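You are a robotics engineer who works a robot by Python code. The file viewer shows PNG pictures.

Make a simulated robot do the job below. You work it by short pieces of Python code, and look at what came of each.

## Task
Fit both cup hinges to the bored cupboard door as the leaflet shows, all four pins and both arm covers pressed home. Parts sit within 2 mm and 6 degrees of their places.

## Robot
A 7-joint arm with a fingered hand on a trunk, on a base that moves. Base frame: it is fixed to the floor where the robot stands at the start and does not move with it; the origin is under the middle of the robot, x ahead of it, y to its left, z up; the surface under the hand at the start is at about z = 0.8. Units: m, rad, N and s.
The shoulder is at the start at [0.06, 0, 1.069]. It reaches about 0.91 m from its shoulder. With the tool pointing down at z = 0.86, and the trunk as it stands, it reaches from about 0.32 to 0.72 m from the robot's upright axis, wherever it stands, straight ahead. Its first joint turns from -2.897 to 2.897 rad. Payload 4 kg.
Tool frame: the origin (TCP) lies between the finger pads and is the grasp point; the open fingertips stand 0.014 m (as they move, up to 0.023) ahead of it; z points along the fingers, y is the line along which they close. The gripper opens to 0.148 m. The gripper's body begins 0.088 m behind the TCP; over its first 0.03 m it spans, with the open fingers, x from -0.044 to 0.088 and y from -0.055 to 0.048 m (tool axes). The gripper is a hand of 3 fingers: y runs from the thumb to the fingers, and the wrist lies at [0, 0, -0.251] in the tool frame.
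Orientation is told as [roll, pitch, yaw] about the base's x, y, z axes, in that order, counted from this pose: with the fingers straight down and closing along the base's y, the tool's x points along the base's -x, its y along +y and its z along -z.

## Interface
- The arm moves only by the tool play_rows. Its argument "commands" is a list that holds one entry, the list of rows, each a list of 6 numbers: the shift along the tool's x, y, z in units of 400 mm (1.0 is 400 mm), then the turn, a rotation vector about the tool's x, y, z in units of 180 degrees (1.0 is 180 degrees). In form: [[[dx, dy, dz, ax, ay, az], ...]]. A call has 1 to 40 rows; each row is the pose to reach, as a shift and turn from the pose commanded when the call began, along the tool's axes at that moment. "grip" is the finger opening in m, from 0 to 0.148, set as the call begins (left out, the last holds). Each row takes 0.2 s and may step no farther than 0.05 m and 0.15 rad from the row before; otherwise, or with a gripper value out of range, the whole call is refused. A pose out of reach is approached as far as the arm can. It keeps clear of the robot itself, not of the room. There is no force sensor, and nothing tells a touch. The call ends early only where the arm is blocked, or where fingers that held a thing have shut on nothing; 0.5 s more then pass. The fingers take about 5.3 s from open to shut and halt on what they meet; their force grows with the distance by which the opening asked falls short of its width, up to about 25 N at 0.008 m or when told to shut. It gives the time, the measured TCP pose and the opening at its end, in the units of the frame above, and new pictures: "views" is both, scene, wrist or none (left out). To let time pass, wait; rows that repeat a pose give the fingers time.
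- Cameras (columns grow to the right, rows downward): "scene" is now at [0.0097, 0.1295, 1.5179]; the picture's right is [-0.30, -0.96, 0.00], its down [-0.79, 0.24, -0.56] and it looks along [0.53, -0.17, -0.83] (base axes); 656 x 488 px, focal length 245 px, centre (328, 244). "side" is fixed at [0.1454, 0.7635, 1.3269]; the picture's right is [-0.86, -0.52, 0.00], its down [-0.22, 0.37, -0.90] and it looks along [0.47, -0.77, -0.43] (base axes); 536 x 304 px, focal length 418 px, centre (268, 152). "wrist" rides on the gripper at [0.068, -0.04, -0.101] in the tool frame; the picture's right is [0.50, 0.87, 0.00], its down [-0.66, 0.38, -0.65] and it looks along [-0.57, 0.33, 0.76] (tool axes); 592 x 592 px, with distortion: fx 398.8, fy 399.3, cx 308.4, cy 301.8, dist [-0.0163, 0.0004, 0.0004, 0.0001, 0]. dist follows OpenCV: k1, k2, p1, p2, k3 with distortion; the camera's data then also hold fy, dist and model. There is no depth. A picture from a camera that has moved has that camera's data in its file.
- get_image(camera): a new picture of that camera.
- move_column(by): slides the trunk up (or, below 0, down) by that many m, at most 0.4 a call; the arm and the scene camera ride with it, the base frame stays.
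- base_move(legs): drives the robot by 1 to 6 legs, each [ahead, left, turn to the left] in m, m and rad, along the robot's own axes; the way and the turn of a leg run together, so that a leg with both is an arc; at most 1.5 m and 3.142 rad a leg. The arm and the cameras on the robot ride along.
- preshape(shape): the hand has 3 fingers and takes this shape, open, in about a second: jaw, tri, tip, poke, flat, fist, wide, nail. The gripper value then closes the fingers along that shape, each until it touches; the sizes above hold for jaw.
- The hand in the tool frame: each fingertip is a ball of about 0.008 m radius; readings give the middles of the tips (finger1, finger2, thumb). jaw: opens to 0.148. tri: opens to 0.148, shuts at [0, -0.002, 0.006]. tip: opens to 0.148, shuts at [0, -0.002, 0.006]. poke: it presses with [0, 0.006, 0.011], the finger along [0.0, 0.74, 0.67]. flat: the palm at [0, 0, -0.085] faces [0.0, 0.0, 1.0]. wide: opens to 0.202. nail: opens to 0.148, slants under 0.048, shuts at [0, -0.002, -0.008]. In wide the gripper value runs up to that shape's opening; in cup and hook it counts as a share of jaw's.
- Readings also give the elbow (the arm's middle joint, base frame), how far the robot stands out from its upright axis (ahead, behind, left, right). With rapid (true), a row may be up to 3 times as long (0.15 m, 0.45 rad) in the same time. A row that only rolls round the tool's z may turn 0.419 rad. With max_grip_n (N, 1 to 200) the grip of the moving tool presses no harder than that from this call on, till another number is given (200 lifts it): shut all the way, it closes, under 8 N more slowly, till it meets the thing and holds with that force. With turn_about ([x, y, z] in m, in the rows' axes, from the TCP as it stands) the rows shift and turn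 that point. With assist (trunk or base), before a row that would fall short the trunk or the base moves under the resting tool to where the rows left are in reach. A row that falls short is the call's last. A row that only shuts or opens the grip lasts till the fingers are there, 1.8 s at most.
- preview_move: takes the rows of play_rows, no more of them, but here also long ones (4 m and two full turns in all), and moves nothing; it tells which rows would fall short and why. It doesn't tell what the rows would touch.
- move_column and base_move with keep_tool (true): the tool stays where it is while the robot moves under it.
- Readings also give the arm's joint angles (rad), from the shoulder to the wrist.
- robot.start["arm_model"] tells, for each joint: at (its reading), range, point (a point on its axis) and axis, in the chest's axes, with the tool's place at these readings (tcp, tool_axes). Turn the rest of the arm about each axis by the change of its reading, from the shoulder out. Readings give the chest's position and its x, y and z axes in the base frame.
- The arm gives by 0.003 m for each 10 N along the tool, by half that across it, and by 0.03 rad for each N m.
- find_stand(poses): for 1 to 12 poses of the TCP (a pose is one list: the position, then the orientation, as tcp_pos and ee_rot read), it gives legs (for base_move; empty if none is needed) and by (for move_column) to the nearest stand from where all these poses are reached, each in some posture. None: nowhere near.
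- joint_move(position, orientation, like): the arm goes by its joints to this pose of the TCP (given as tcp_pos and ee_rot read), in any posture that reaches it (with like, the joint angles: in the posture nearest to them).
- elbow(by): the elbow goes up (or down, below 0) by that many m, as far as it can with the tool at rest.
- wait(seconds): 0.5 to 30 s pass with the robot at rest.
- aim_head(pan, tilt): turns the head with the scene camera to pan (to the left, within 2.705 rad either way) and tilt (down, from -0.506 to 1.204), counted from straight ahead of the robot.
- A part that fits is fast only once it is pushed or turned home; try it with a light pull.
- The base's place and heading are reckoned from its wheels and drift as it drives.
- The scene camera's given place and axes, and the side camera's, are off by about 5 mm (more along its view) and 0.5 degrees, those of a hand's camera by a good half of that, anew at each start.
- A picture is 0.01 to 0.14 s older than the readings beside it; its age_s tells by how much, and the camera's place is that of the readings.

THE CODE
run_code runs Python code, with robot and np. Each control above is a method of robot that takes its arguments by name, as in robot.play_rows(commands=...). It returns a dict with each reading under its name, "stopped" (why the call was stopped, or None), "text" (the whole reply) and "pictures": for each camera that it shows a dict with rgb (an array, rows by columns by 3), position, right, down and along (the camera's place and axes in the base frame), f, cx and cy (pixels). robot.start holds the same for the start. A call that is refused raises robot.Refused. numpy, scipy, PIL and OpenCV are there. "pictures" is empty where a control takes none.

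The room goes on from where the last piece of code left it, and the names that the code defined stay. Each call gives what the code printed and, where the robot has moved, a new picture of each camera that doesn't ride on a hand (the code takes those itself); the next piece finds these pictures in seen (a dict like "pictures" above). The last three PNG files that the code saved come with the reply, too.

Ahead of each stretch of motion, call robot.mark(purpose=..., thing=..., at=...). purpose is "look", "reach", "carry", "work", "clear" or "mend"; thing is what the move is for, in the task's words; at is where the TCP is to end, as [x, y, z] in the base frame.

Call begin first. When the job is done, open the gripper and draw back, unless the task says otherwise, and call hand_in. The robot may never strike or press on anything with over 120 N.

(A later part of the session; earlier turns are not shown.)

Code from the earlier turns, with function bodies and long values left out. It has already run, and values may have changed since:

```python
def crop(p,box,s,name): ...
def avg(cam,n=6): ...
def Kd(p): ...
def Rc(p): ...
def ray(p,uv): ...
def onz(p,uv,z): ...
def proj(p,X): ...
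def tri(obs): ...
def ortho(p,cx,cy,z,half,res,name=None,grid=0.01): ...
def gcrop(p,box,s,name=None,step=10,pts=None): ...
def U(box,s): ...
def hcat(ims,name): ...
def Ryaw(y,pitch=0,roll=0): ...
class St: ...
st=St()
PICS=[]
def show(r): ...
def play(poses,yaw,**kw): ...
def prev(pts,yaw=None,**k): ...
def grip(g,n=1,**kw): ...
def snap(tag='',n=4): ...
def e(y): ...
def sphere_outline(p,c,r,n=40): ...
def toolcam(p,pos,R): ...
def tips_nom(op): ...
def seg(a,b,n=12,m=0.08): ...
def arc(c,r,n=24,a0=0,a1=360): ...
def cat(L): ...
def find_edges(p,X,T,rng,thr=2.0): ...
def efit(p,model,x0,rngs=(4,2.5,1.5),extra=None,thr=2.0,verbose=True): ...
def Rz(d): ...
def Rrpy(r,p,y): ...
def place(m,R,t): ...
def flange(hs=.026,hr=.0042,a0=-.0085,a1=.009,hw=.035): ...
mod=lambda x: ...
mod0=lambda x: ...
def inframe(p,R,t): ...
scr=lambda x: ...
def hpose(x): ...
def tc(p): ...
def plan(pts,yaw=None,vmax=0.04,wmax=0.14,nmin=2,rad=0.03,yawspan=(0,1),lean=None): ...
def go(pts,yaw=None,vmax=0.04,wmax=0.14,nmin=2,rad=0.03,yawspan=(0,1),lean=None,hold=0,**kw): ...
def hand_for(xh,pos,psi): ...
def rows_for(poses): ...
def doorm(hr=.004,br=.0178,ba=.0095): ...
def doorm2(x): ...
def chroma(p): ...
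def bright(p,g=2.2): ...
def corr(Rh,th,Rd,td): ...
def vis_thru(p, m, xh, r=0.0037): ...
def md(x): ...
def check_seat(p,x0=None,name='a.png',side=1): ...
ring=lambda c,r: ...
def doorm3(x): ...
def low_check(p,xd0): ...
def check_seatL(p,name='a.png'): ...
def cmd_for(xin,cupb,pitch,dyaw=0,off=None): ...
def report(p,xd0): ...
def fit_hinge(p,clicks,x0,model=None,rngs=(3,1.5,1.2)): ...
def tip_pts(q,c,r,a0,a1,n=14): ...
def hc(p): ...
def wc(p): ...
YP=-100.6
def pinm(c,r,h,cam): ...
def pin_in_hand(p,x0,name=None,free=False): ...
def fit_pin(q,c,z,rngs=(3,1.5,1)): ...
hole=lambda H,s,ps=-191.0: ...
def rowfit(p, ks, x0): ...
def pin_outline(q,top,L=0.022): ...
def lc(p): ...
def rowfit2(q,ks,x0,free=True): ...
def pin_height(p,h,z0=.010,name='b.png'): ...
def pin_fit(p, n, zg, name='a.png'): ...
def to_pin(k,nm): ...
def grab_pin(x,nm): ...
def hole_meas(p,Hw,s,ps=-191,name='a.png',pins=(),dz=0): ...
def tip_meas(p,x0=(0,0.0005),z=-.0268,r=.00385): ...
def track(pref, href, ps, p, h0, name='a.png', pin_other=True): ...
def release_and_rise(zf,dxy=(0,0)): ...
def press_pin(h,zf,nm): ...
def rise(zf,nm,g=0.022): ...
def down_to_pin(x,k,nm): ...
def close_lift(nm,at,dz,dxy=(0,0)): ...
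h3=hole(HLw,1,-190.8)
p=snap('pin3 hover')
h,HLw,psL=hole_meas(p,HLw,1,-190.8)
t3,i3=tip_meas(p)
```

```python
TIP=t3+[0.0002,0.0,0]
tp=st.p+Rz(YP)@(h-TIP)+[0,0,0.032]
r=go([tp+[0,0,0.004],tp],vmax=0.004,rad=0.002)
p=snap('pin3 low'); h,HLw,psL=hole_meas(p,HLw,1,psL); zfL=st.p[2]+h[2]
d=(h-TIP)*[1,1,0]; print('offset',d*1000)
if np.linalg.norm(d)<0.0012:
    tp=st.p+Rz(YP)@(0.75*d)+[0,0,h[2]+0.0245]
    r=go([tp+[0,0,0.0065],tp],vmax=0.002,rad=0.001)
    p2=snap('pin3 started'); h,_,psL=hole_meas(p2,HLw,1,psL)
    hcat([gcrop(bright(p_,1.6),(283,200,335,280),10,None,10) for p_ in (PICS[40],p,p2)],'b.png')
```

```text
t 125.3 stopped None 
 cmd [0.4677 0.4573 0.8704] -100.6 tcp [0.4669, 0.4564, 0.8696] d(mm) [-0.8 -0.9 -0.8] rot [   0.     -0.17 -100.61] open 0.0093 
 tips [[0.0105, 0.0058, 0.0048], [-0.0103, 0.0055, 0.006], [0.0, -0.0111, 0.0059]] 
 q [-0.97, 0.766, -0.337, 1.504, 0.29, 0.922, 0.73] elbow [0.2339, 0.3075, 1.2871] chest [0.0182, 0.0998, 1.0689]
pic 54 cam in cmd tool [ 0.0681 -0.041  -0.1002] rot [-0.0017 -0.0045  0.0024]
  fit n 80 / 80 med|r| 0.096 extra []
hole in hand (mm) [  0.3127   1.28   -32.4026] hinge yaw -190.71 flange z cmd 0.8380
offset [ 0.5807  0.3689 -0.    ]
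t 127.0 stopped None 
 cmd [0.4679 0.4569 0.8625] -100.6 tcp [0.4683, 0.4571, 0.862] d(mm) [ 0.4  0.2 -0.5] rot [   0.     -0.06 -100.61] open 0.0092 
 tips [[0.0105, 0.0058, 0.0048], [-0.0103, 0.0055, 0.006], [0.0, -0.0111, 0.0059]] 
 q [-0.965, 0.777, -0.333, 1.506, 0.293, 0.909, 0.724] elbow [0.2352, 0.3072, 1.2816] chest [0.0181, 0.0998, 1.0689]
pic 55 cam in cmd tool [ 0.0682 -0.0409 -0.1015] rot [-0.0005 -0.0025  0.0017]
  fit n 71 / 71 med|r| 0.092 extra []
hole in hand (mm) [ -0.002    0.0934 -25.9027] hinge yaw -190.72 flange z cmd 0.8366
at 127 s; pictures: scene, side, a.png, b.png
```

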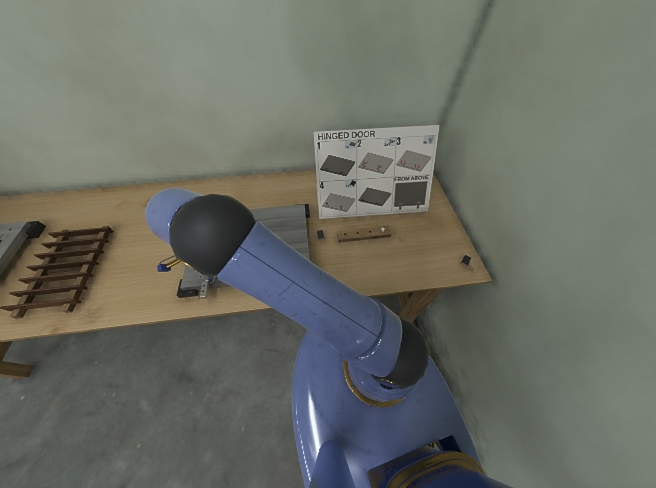

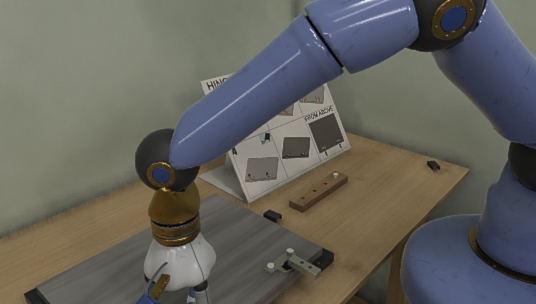

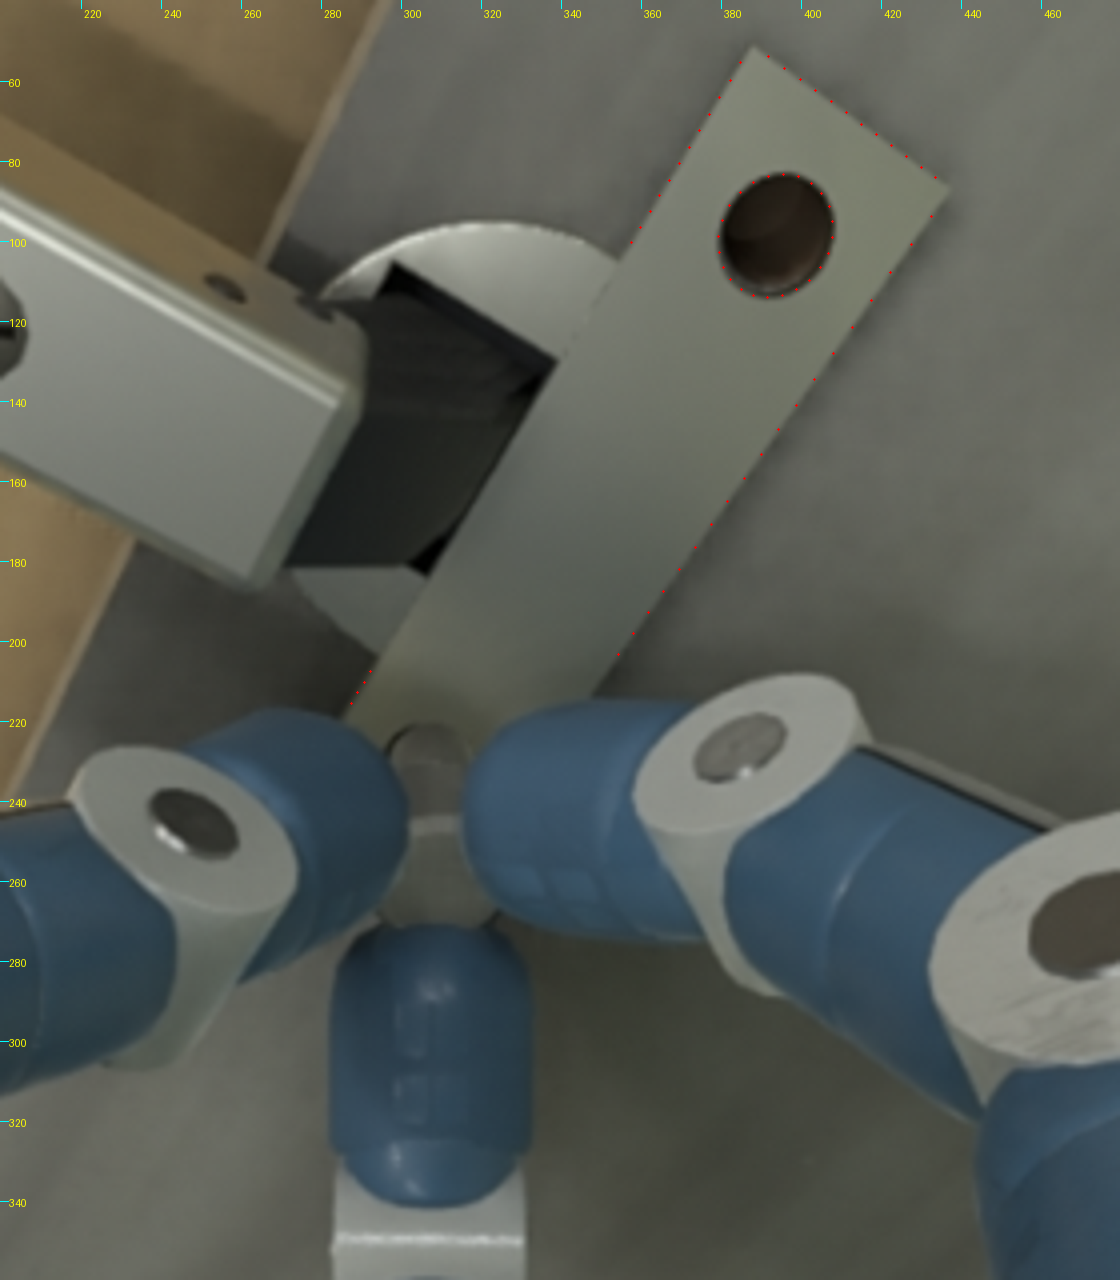

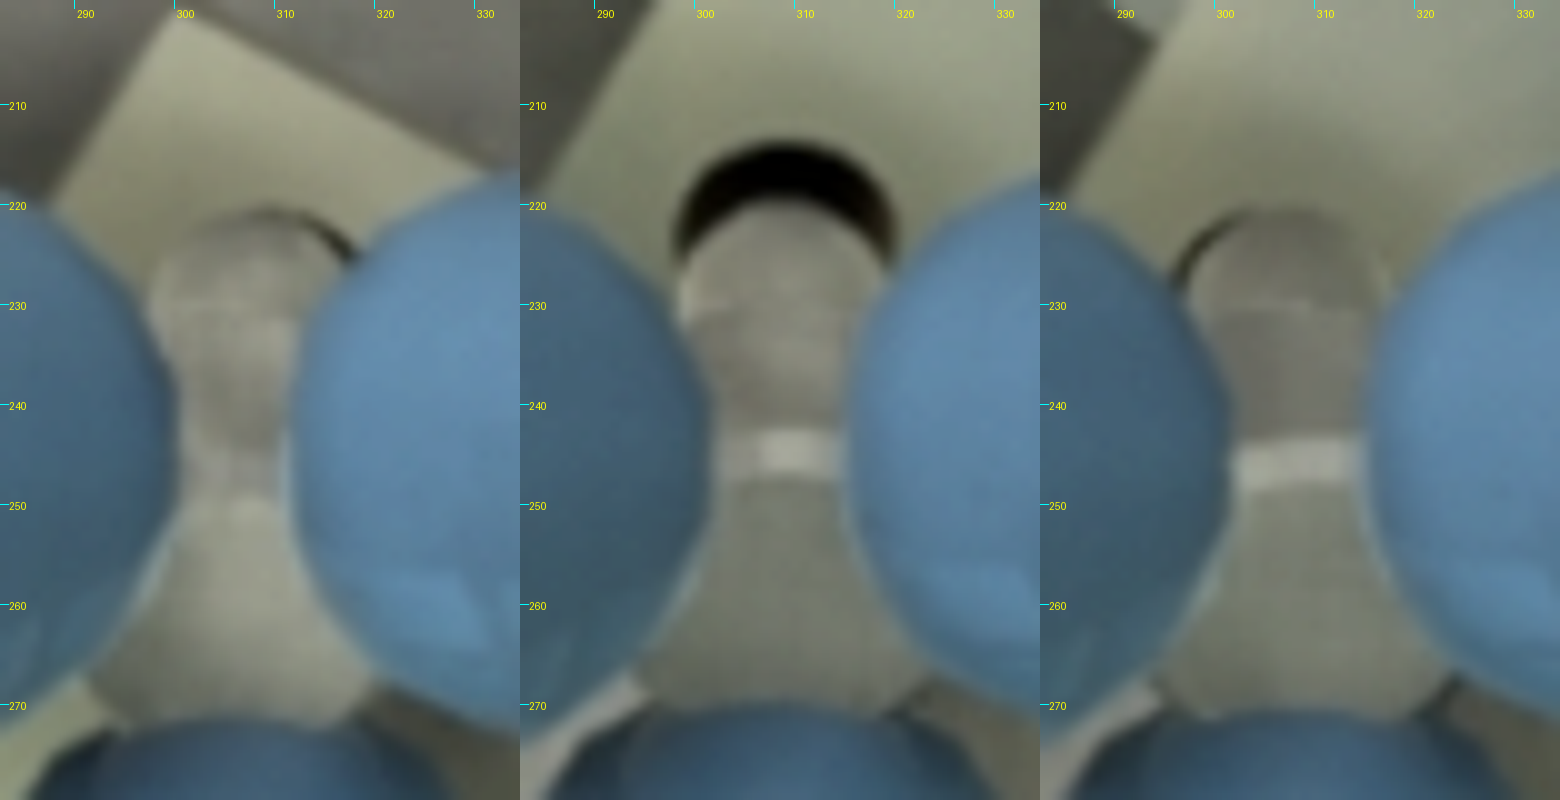

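```python
tp=st.p+Rz(YP)@[-0.0002,-0.0003,0]+[0,0,-0.008]
robot.mark(purpose='work',thing='third pin',at=tp.tolist())
r=go([tp],vmax=0.002)
p=snap('pin3 pushed'); h,_,psL=hole_meas(p,HLw,1,psL,dz=0.003)
hcat([gcrop(bright(p_,1.6),(283,200,335,280),10,None,10) for p_ in (PICS[29],PICS[41],p)],'c.png')
if h[2]>-0.0215:
    zfL=0.8377
    r=release_and_rise(zfL)
    p=snap('pin3 free'); h,HLw,psL=hole_meas(p,HLw,1,psL,pins=(1,)); pin_height(p,h,.012)
```

```text
t 128.6 stopped None 
 cmd [0.4677 0.4571 0.8545] -100.6 tcp [0.4686, 0.4569, 0.8577] d(mm) [ 0.9 -0.2  3.2] rot [   0.11   -0.06 -100.61] open 0.0089 
 tips [[0.0099, 0.0065, 0.0061], [-0.0116, 0.0067, 0.0049], [0.0, -0.0111, 0.0059]] 
 q [-0.965, 0.787, -0.33, 1.508, 0.295, 0.895, 0.724] elbow [0.2365, 0.308, 1.2816] chest [0.0178, 0.0995, 1.069]
pic 56 cam in cmd tool [ 0.0676 -0.0395 -0.1031] rot [-0.0015  0.0001  0.0006]
  fit n 67 / 67 med|r| 0.098 extra []
hole in hand (mm) [  0.6163   0.6677 -20.2923] hinge yaw -190.71 flange z cmd 0.8342
t 131.2 stopped None 
 cmd [0.4677 0.4571 0.8707] -100.6 tcp [0.4673, 0.4569, 0.8698] d(mm) [-0.4 -0.2 -0.9] rot [   0.     -0.17 -100.61] open 0.0184 
 tips [[0.0157, 0.0078, 0.0062], [-0.0153, 0.0083, 0.0062], [0.0, -0.0153, 0.0057]] 
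 q [-0.967, 0.763, -0.335, 1.506, 0.286, 0.923, 0.73] elbow [0.2364, 0.3039, 1.2897] chest [0.0182, 0.0998, 1.0689]
pic 57 cam in cmd tool [ 0.0667 -0.0407 -0.1004] rot [-0.0017 -0.0036  0.0005]
  fit n 77 / 77 med|r| 0.01 extra []
hole in hand (mm) [ -0.4296   0.9634 -33.5985] hinge yaw -190.63 flange z cmd 0.8371
  fit n 32 / 32 med|r| 0.22 extra []
pin top over flange 12.59 mm, sideways 0.48 mm
at 131 s; pictures: scene, side, c.png, a.png, b.png
```

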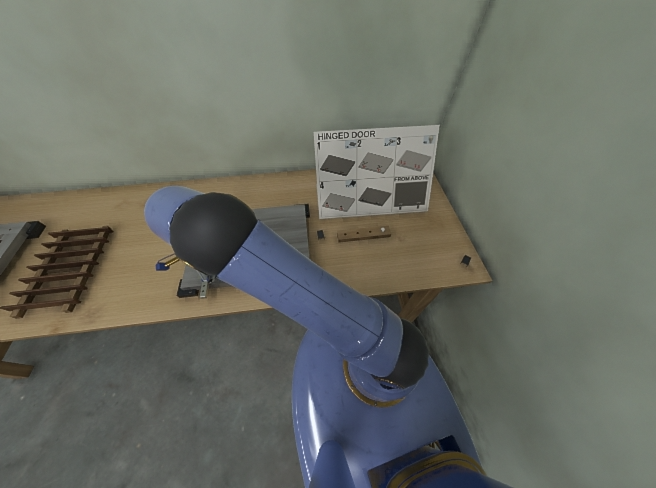

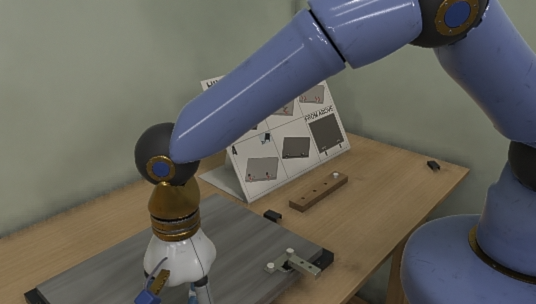

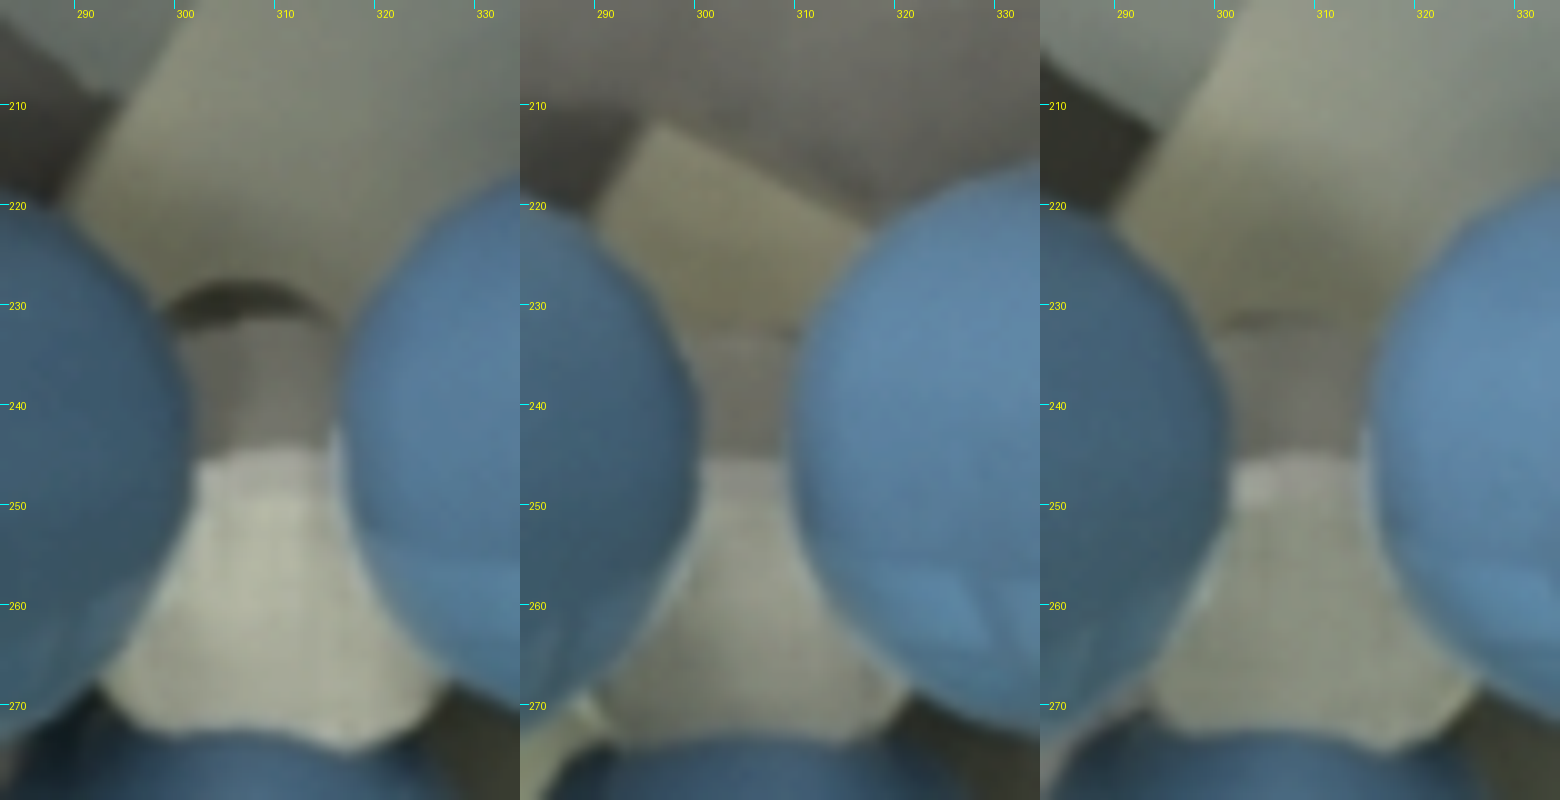

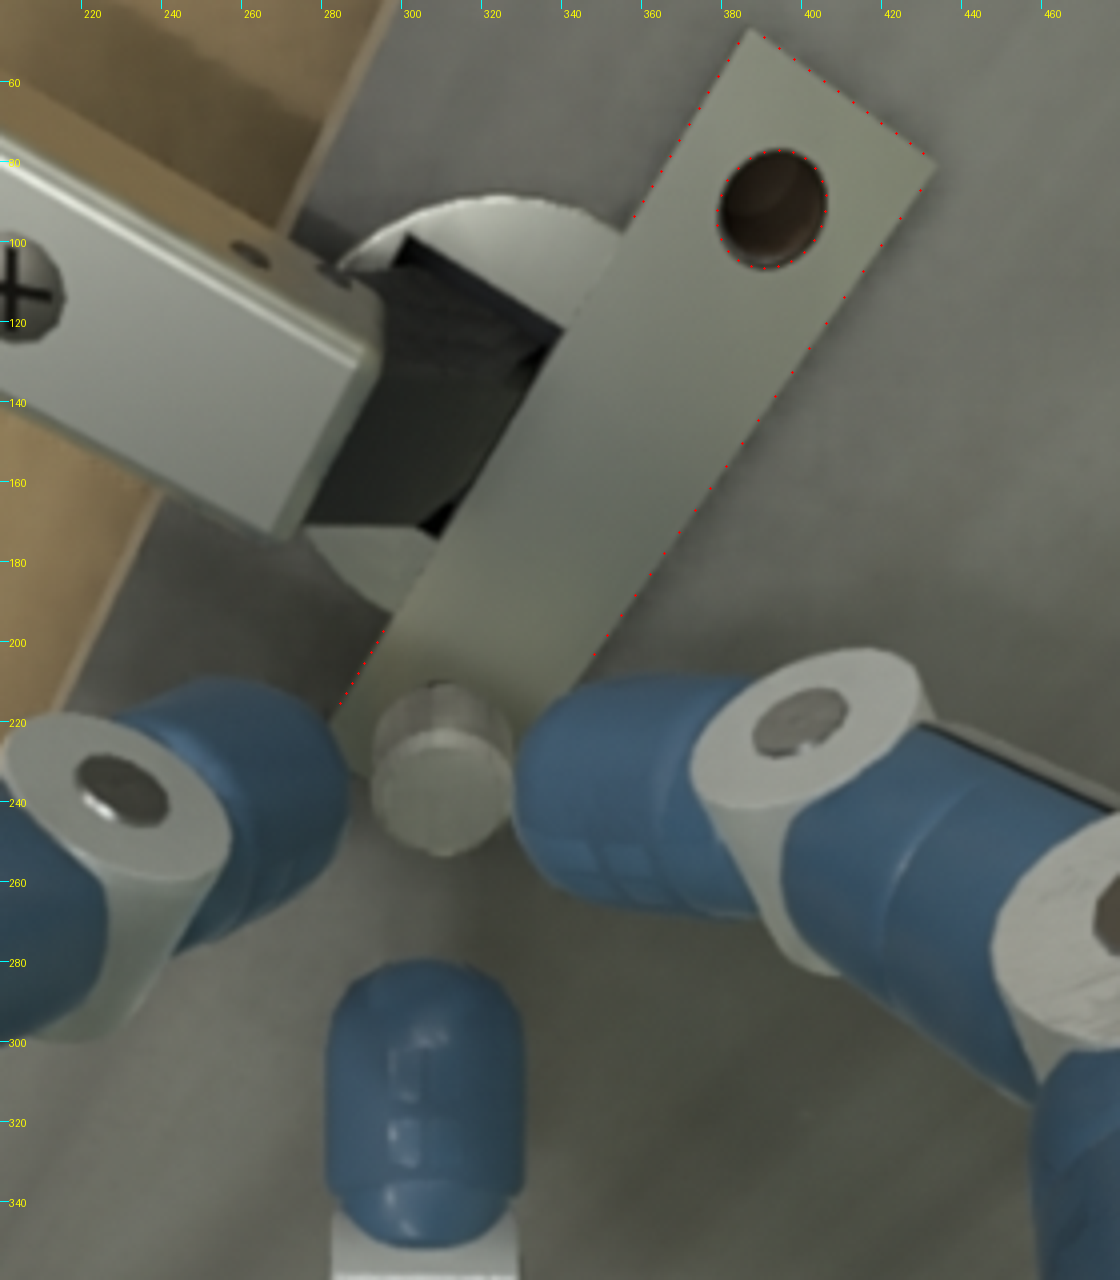

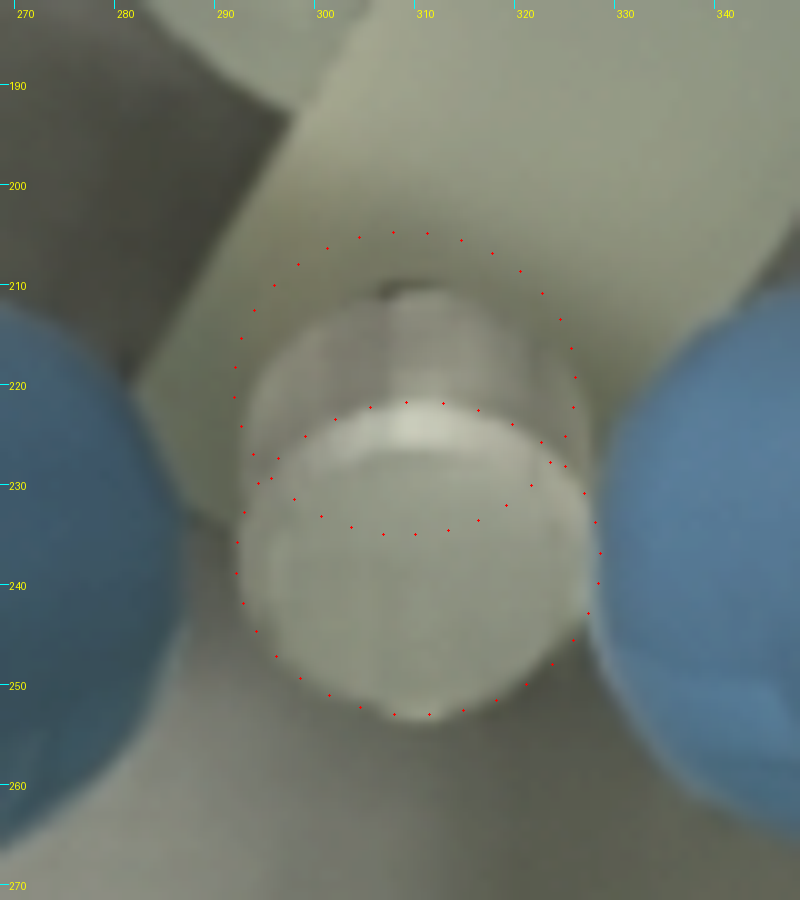

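```python
zfL=0.8373
r=press_pin(h*[.7,.7,1],zfL,'third pin')
p=rise(zfL,'third pin',0.02)
h,HLw,psL=hole_meas(p,HLw,1,psL,pins=(1,)); pin_height(p,h,.009)
```

```text
t 135.1 stopped None 
 cmd [0.4683 0.4576 0.8458] -100.6 tcp [0.4703, 0.457, 0.8598] d(mm) [ 2.  -0.6 14. ] rot [   0.34    0.17 -100.73] open 0.0 
 tips [[0.0062, 0.003, 0.0068], [-0.0069, 0.0025, 0.0059], [-0.0006, -0.0068, 0.0061]] 
 q [-0.96, 0.787, -0.326, 1.501, 0.291, 0.895, 0.726] elbow [0.2379, 0.3047, 1.2799] chest [0.017, 0.098, 1.0683]
hand over flange under load (mm) 22.499999999999964
t 136.8 stopped None 
 cmd [0.4683 0.4576 0.8923] -100.6 tcp [0.4689, 0.4568, 0.8916] d(mm) [ 0.6 -0.8 -0.7] rot [   0.11   -0.17 -100.67] open 0.0193 
 tips [[0.0167, 0.0091, 0.006], [-0.0159, 0.0091, 0.0057], [-0.0003, -0.0184, 0.0061]] 
 q [-0.969, 0.73, -0.337, 1.491, 0.269, 0.969, 0.744] elbow [0.229, 0.2974, 1.2982] chest [0.0176, 0.0987, 1.068]
pic 58 cam in cmd tool [ 0.0683 -0.0409 -0.0999] rot [-0.0022 -0.0014  0.0013]
  fit n 89 / 89 med|r| 0.082 extra []
hole in hand (mm) [  0.3719   0.565  -55.4472] hinge yaw -190.63 flange z cmd 0.8369
  fit n 32 / 32 med|r| 0.21 extra []
pin top over flange 7.24 mm, sideways 0.13 mm
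at 137 s; pictures: scene, side, a.png, b.png
```

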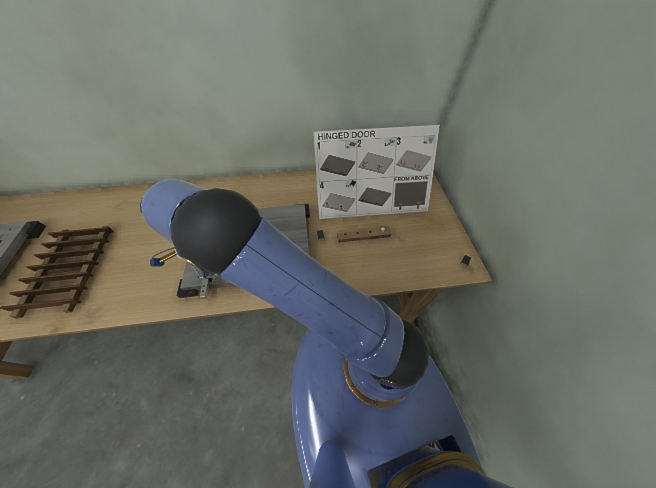

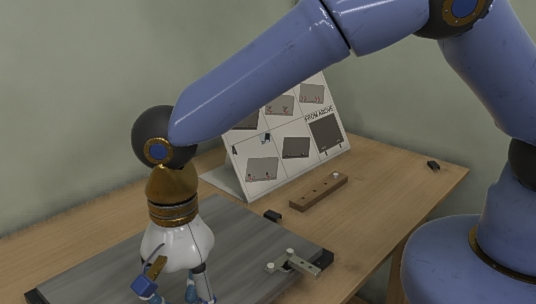

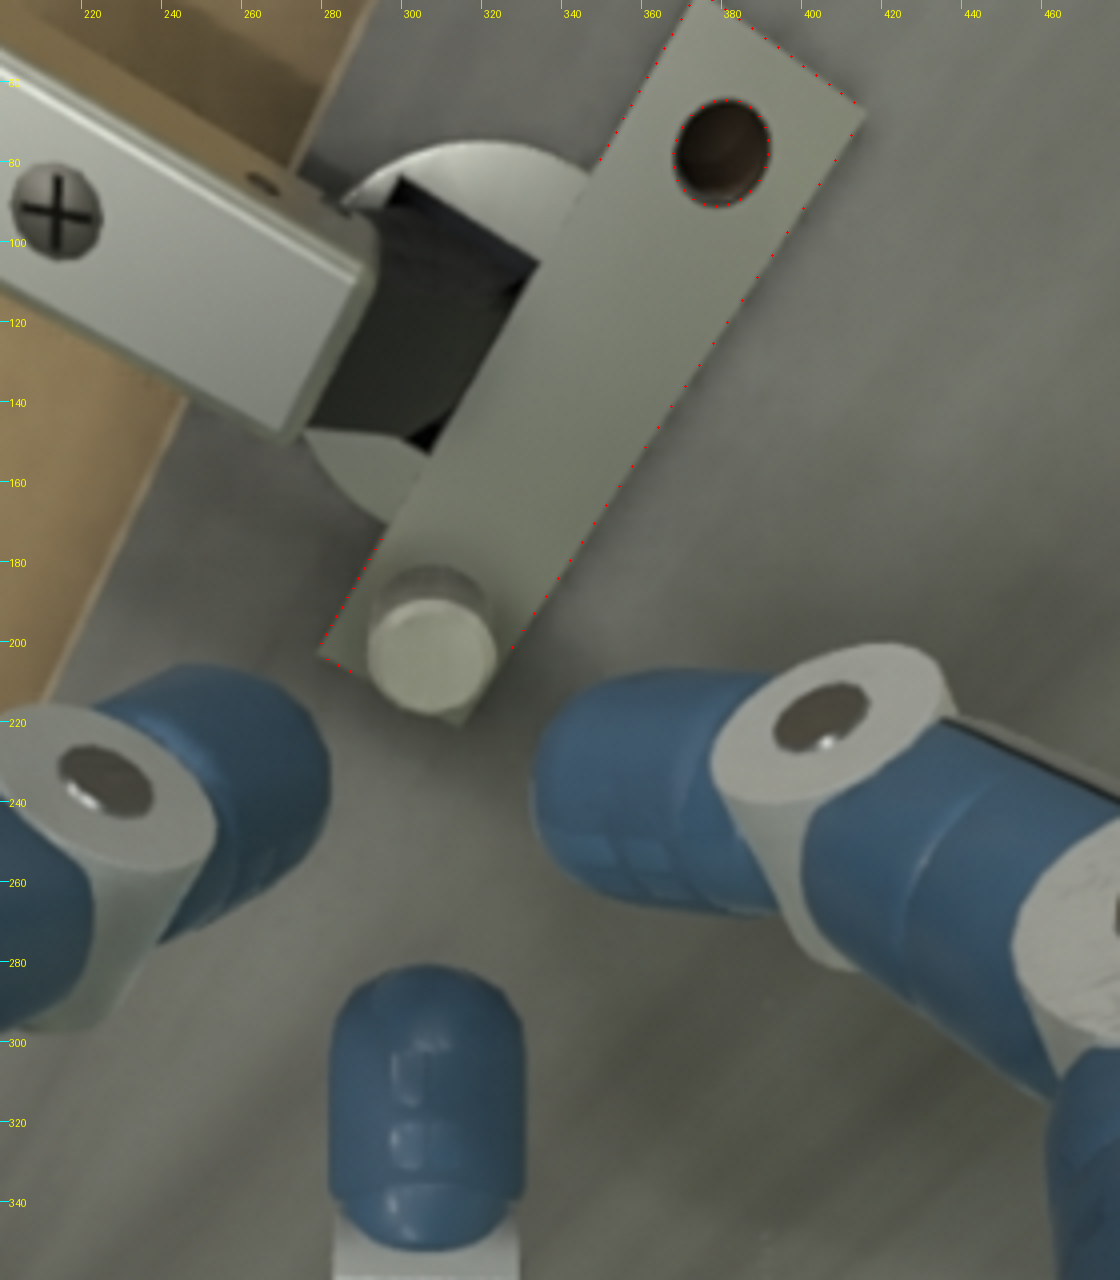

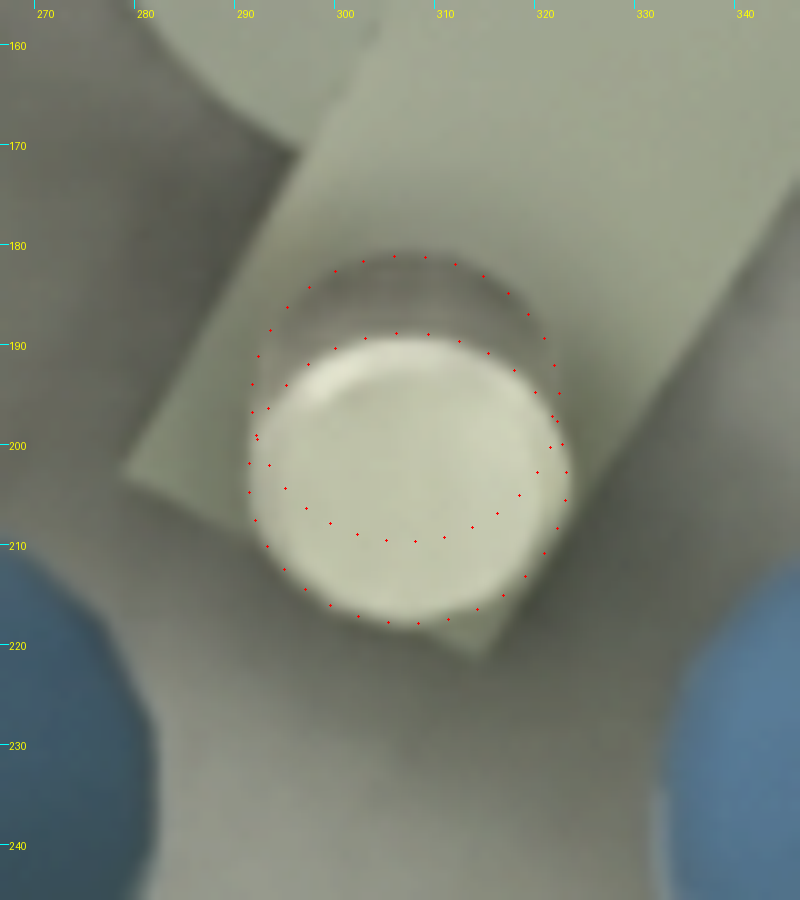

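```python
g=np.array([0.4915,-0.0667,0.8337])+0.045*e(YP-0.13)
robot.mark(purpose='reach',thing='fourth pin',at=g.tolist())
r=go([g+[0,0.015,0.057],g+[0,0,0.016]],vmax=0.04,rad=0.035)
p=snap('pin4 above'); x=pin_fit(p,1,-0.0238)
tp=st.p+Rz(YP)@((x-[0.0002,0.0003,0])*[.8,.8,0]); tp[2]=0.8338
r=go([tp+[0,0,0.009],tp],vmax=0.005,rad=0.002)
p=snap('pin4 pre'); x=pin_fit(p,1,-0.0094,'b.png')
```

```text
t 140.8 stopped None 
 cmd [ 0.4831 -0.1109  0.8497] -100.6 tcp [0.4836, -0.1132, 0.8491] d(mm) [ 0.5 -2.3 -0.6] rot [  -0.17   -0.06 -100.67] open 0.0196 
 tips [[0.0167, 0.0091, 0.006], [-0.0159, 0.0091, 0.0057], [-0.0003, -0.0184, 0.0061]] 
 q [0.155, 0.646, -0.415, 1.838, 0.368, 0.735, -0.59] elbow [0.3015, 0.0465, 1.3189] chest [0.0177, 0.0985, 1.0678]
pic 59 cam in cmd tool [ 0.0666 -0.0393 -0.1017] rot [ 0.0018 -0.0011  0.0007]
  fit n 44 / 44 med|r| 0.098 extra [-0.98]
pin top in hand [  0.5293   0.1317 -25.433 ]
t 142.3 stopped None 
 cmd [ 0.4829 -0.1111  0.8338] -100.6 tcp [0.481, -0.1123, 0.8347] d(mm) [-1.9 -1.2  0.9] rot [  -0.11   -0.17 -100.67] open 0.0196 
 tips [[0.0167, 0.0091, 0.006], [-0.0159, 0.0091, 0.0057], [-0.0003, -0.0184, 0.0061]] 
 q [0.168, 0.672, -0.4, 1.85, 0.384, 0.695, -0.602] elbow [0.3078, 0.0457, 1.3099] chest [0.0176, 0.0986, 1.0678]
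pic 60 cam in cmd tool [ 0.0668 -0.042  -0.1024] rot [-0.0014 -0.0025  0.0004]
  fit n 44 / 44 med|r| 0.1 extra [-0.14]
pin top in hand [ 0.409   1.4211 -9.6389]
at 142 s; pictures: scene, side, a.png, b.png
```

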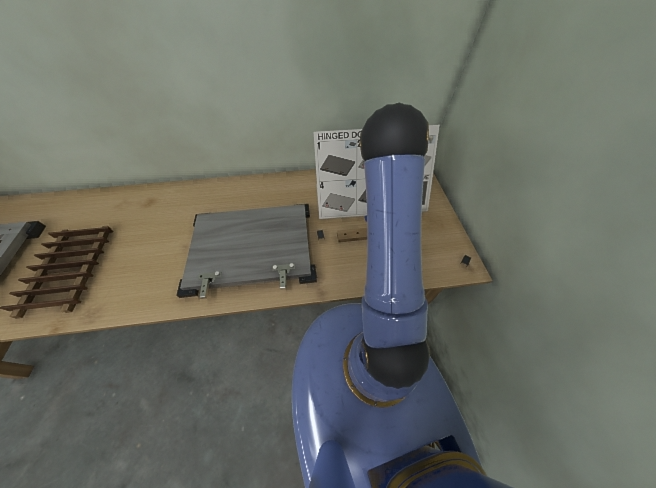

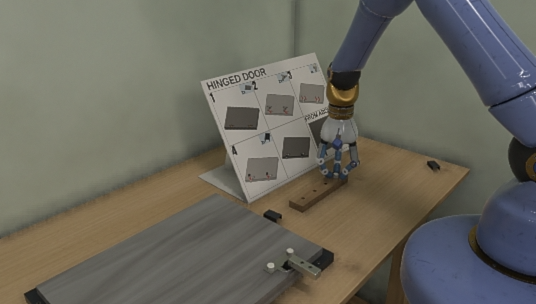

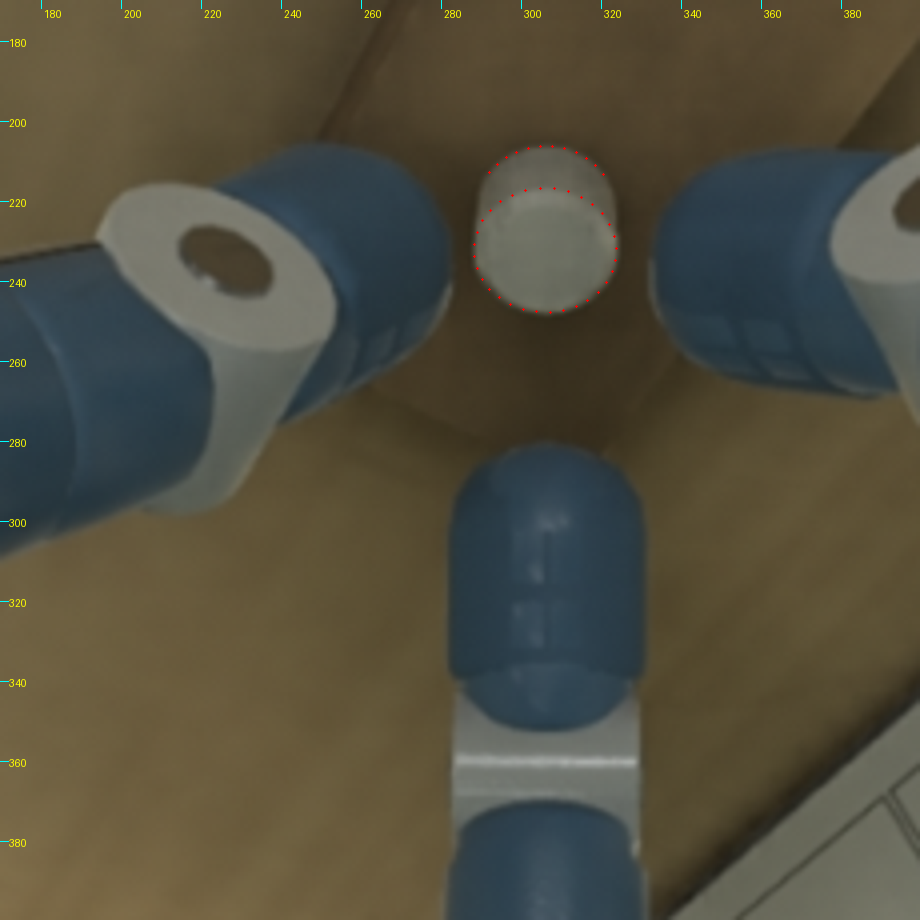

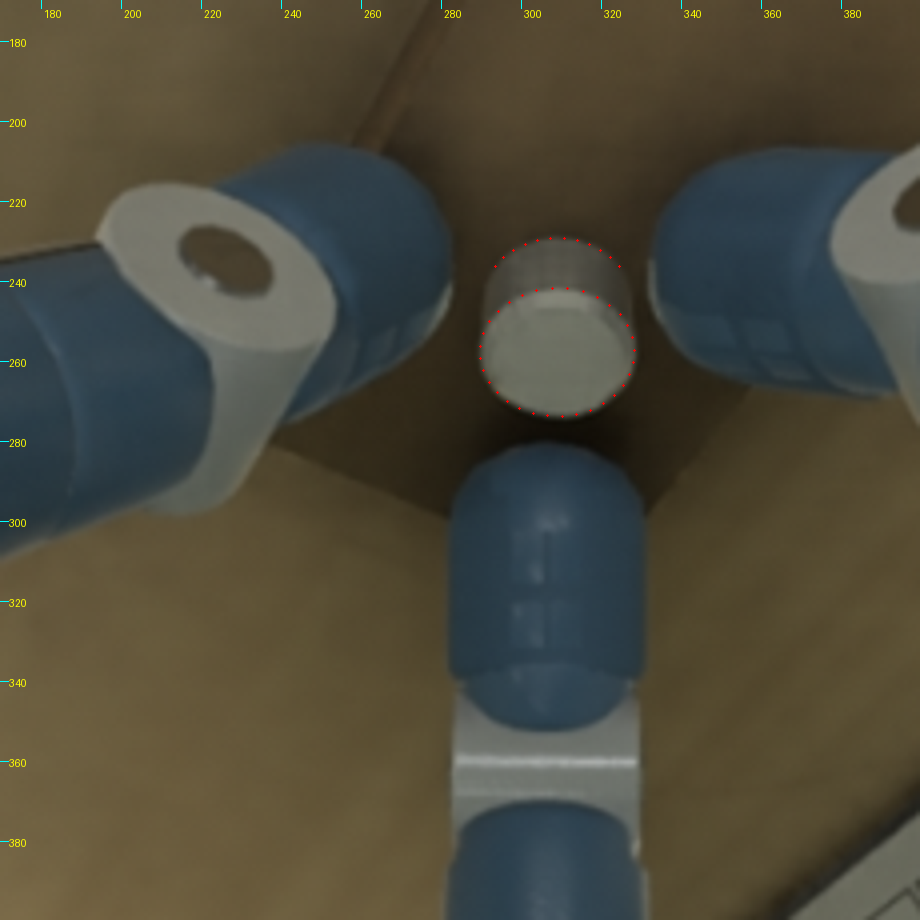

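```python
h4=hole(HLw,-1,psL)
p=close_lift('fourth pin',h4,-0.0003,(0.0,0.0007))
```

```text
t 142.8 stopped None 
 cmd [ 0.4836 -0.1113  0.8335] -100.6 tcp [0.4826, -0.1122, 0.8341] d(mm) [-1.  -0.9  0.6] rot [  -0.11   -0.06 -100.67] open 0.0196 
 tips [[0.0167, 0.0091, 0.006], [-0.0159, 0.0091, 0.0057], [-0.0003, -0.0184, 0.0061]] 
 q [0.169, 0.675, -0.4, 1.845, 0.384, 0.698, -0.602] elbow [0.3075, 0.0431, 1.3127] chest [0.0177, 0.0985, 1.0678]
t 144.1 stopped None 
 cmd [ 0.4836 -0.1113  0.8335] -100.6 tcp [0.4825, -0.1122, 0.8343] d(mm) [-1.1 -0.9  0.8] rot [  -0.11   -0.06 -100.67] open 0.008 
 tips [[0.011, 0.0064, 0.0062], [-0.01, 0.0055, 0.0062], [-0.0002, -0.0112, 0.0061]] 
 q [0.169, 0.675, -0.4, 1.845, 0.384, 0.698, -0.602] elbow [0.3075, 0.0431, 1.3127] chest [0.0176, 0.0986, 1.0678]
pic 61 cam in cmd tool [ 0.0678 -0.0413 -0.1019] rot [-0.0021 -0.0006  0.0009]
t 145.4 stopped None 
 cmd [ 0.4836 -0.1113  0.843 ] -100.6 tcp [0.4832, -0.1125, 0.843] d(mm) [-0.4 -1.2  0. ] rot [  -0.11   -0.17 -100.67] open 0.008 
 tips [[0.011, 0.0064, 0.0062], [-0.01, 0.0055, 0.0062], [-0.0002, -0.0112, 0.0061]] 
 q [0.164, 0.656, -0.407, 1.843, 0.372, 0.717, -0.593] elbow [0.3036, 0.0466, 1.3156] chest [0.0177, 0.0986, 1.0678]
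pic 62 cam in cmd tool [ 0.0681 -0.0418 -0.1006] rot [ 0.0004 -0.0031  0.0021]
at 145 s; pictures: scene, side, a.png
```

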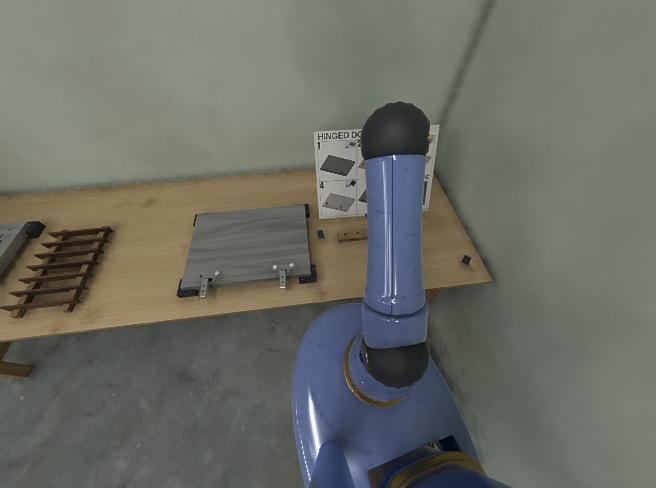

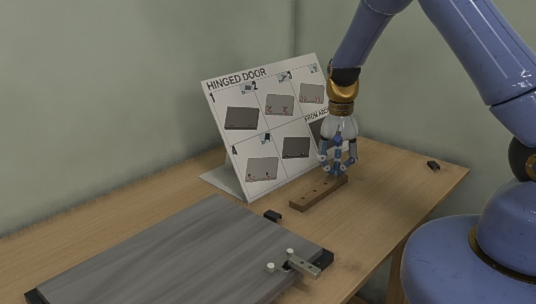

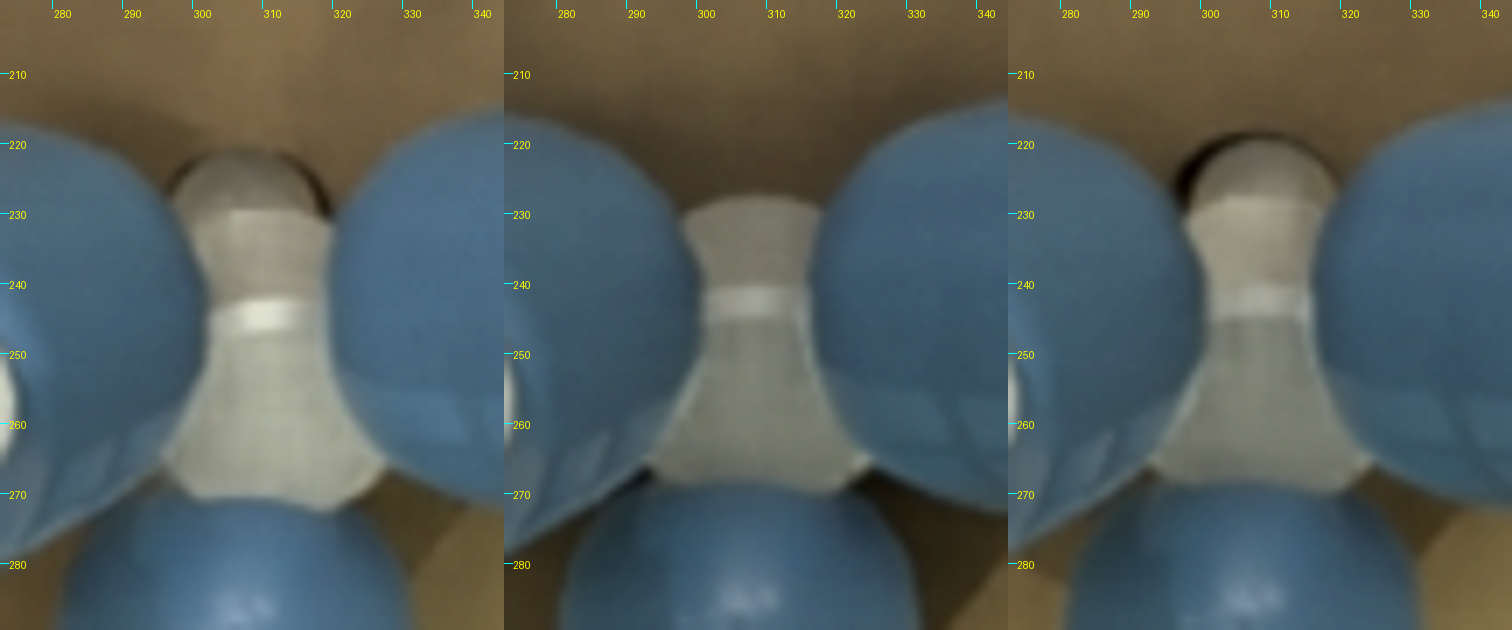

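```python
r=go([st.p+[0,0,0.052],h4+[0.004,-0.02,0.06],h4+[0,0,0.046]],vmax=0.032,rad=0.025)
p4=snap('pin4 hover'); href,HLw,psL=hole_meas(p4,HLw,-1,psL,pins=(1,))
t4,i4=tip_meas(p4); i4.save('b.png')
```

```text
t 150.6 stopped None 
 cmd [0.4783 0.5083 0.8829] -100.6 tcp [0.4801, 0.5079, 0.8801] d(mm) [ 1.8 -0.4 -2.8] rot [  -0.11   -0.17 -100.67] open 0.008 
 tips [[0.011, 0.0064, 0.0062], [-0.01, 0.0055, 0.0062], [-0.0002, -0.0112, 0.0061]] 
 q [-0.977, 0.869, -0.316, 1.255, 0.272, 1.061, 0.819] elbow [0.2433, 0.3229, 1.2577] chest [0.0176, 0.0987, 1.0675]
pic 63 cam in cmd tool [ 0.0692 -0.0393 -0.098 ] rot [-0.0004 -0.0019  0.0011]
  fit n 74 / 97 med|r| 0.303 extra []
hole in hand (mm) [  2.8119  -0.4534 -49.1081] hinge yaw -192.43 flange z cmd 0.8337
  fit n 20 / 20 med|r| 0.03 extra []
tip in hand [-0.6922  0.9468]
at 151 s; pictures: scene, side, a.png, b.png
```

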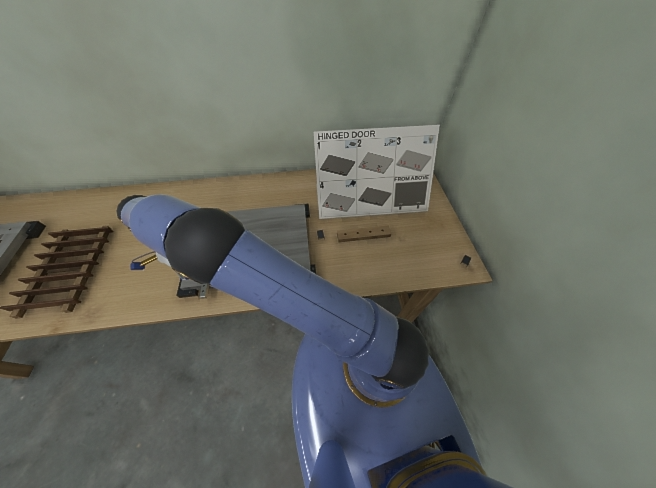

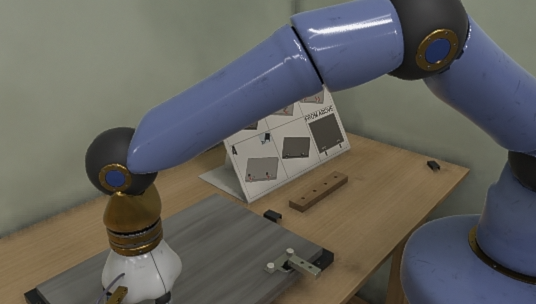

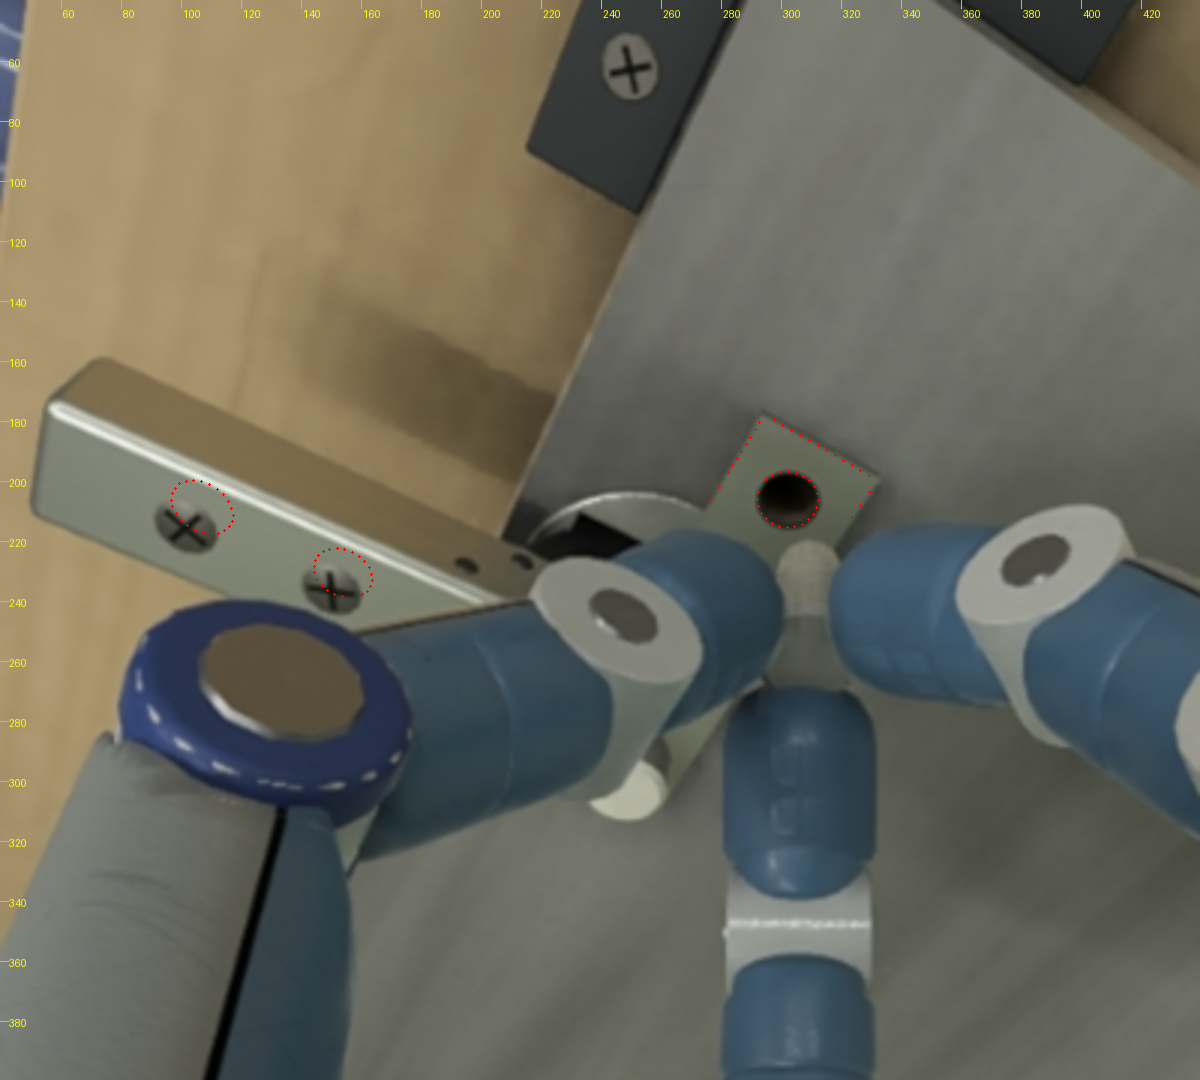

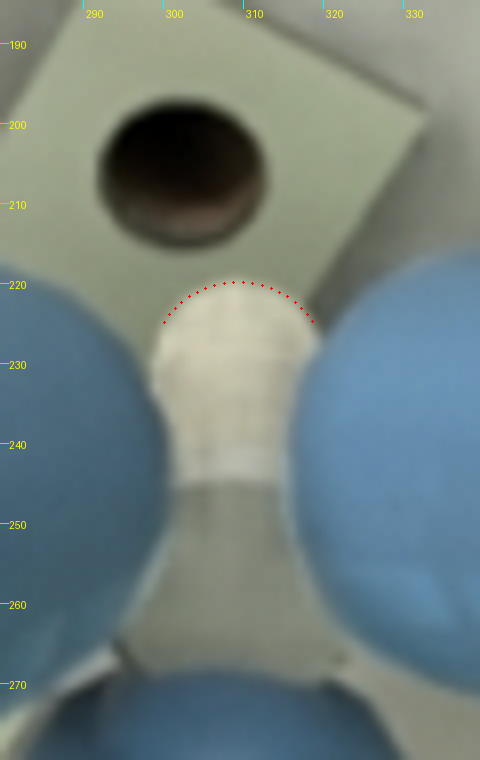

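```python
h0=onz(lc(p4),(302.4,206.3),-0.0442); psL=-190.65
HLw=p4['cp']+Rz(YP)@h0+0.026*e(psL+90)
href,HLw,psL=hole_meas(p4,HLw,-1,psL,pins=(1,))
```

```text
fit n 82 / 88 med|r| 0.081 extra []
hole in hand (mm) [  0.9445  -1.4395 -44.672 ] hinge yaw -190.61 flange z cmd 0.8382
at 151 s; pictures: a.png
```

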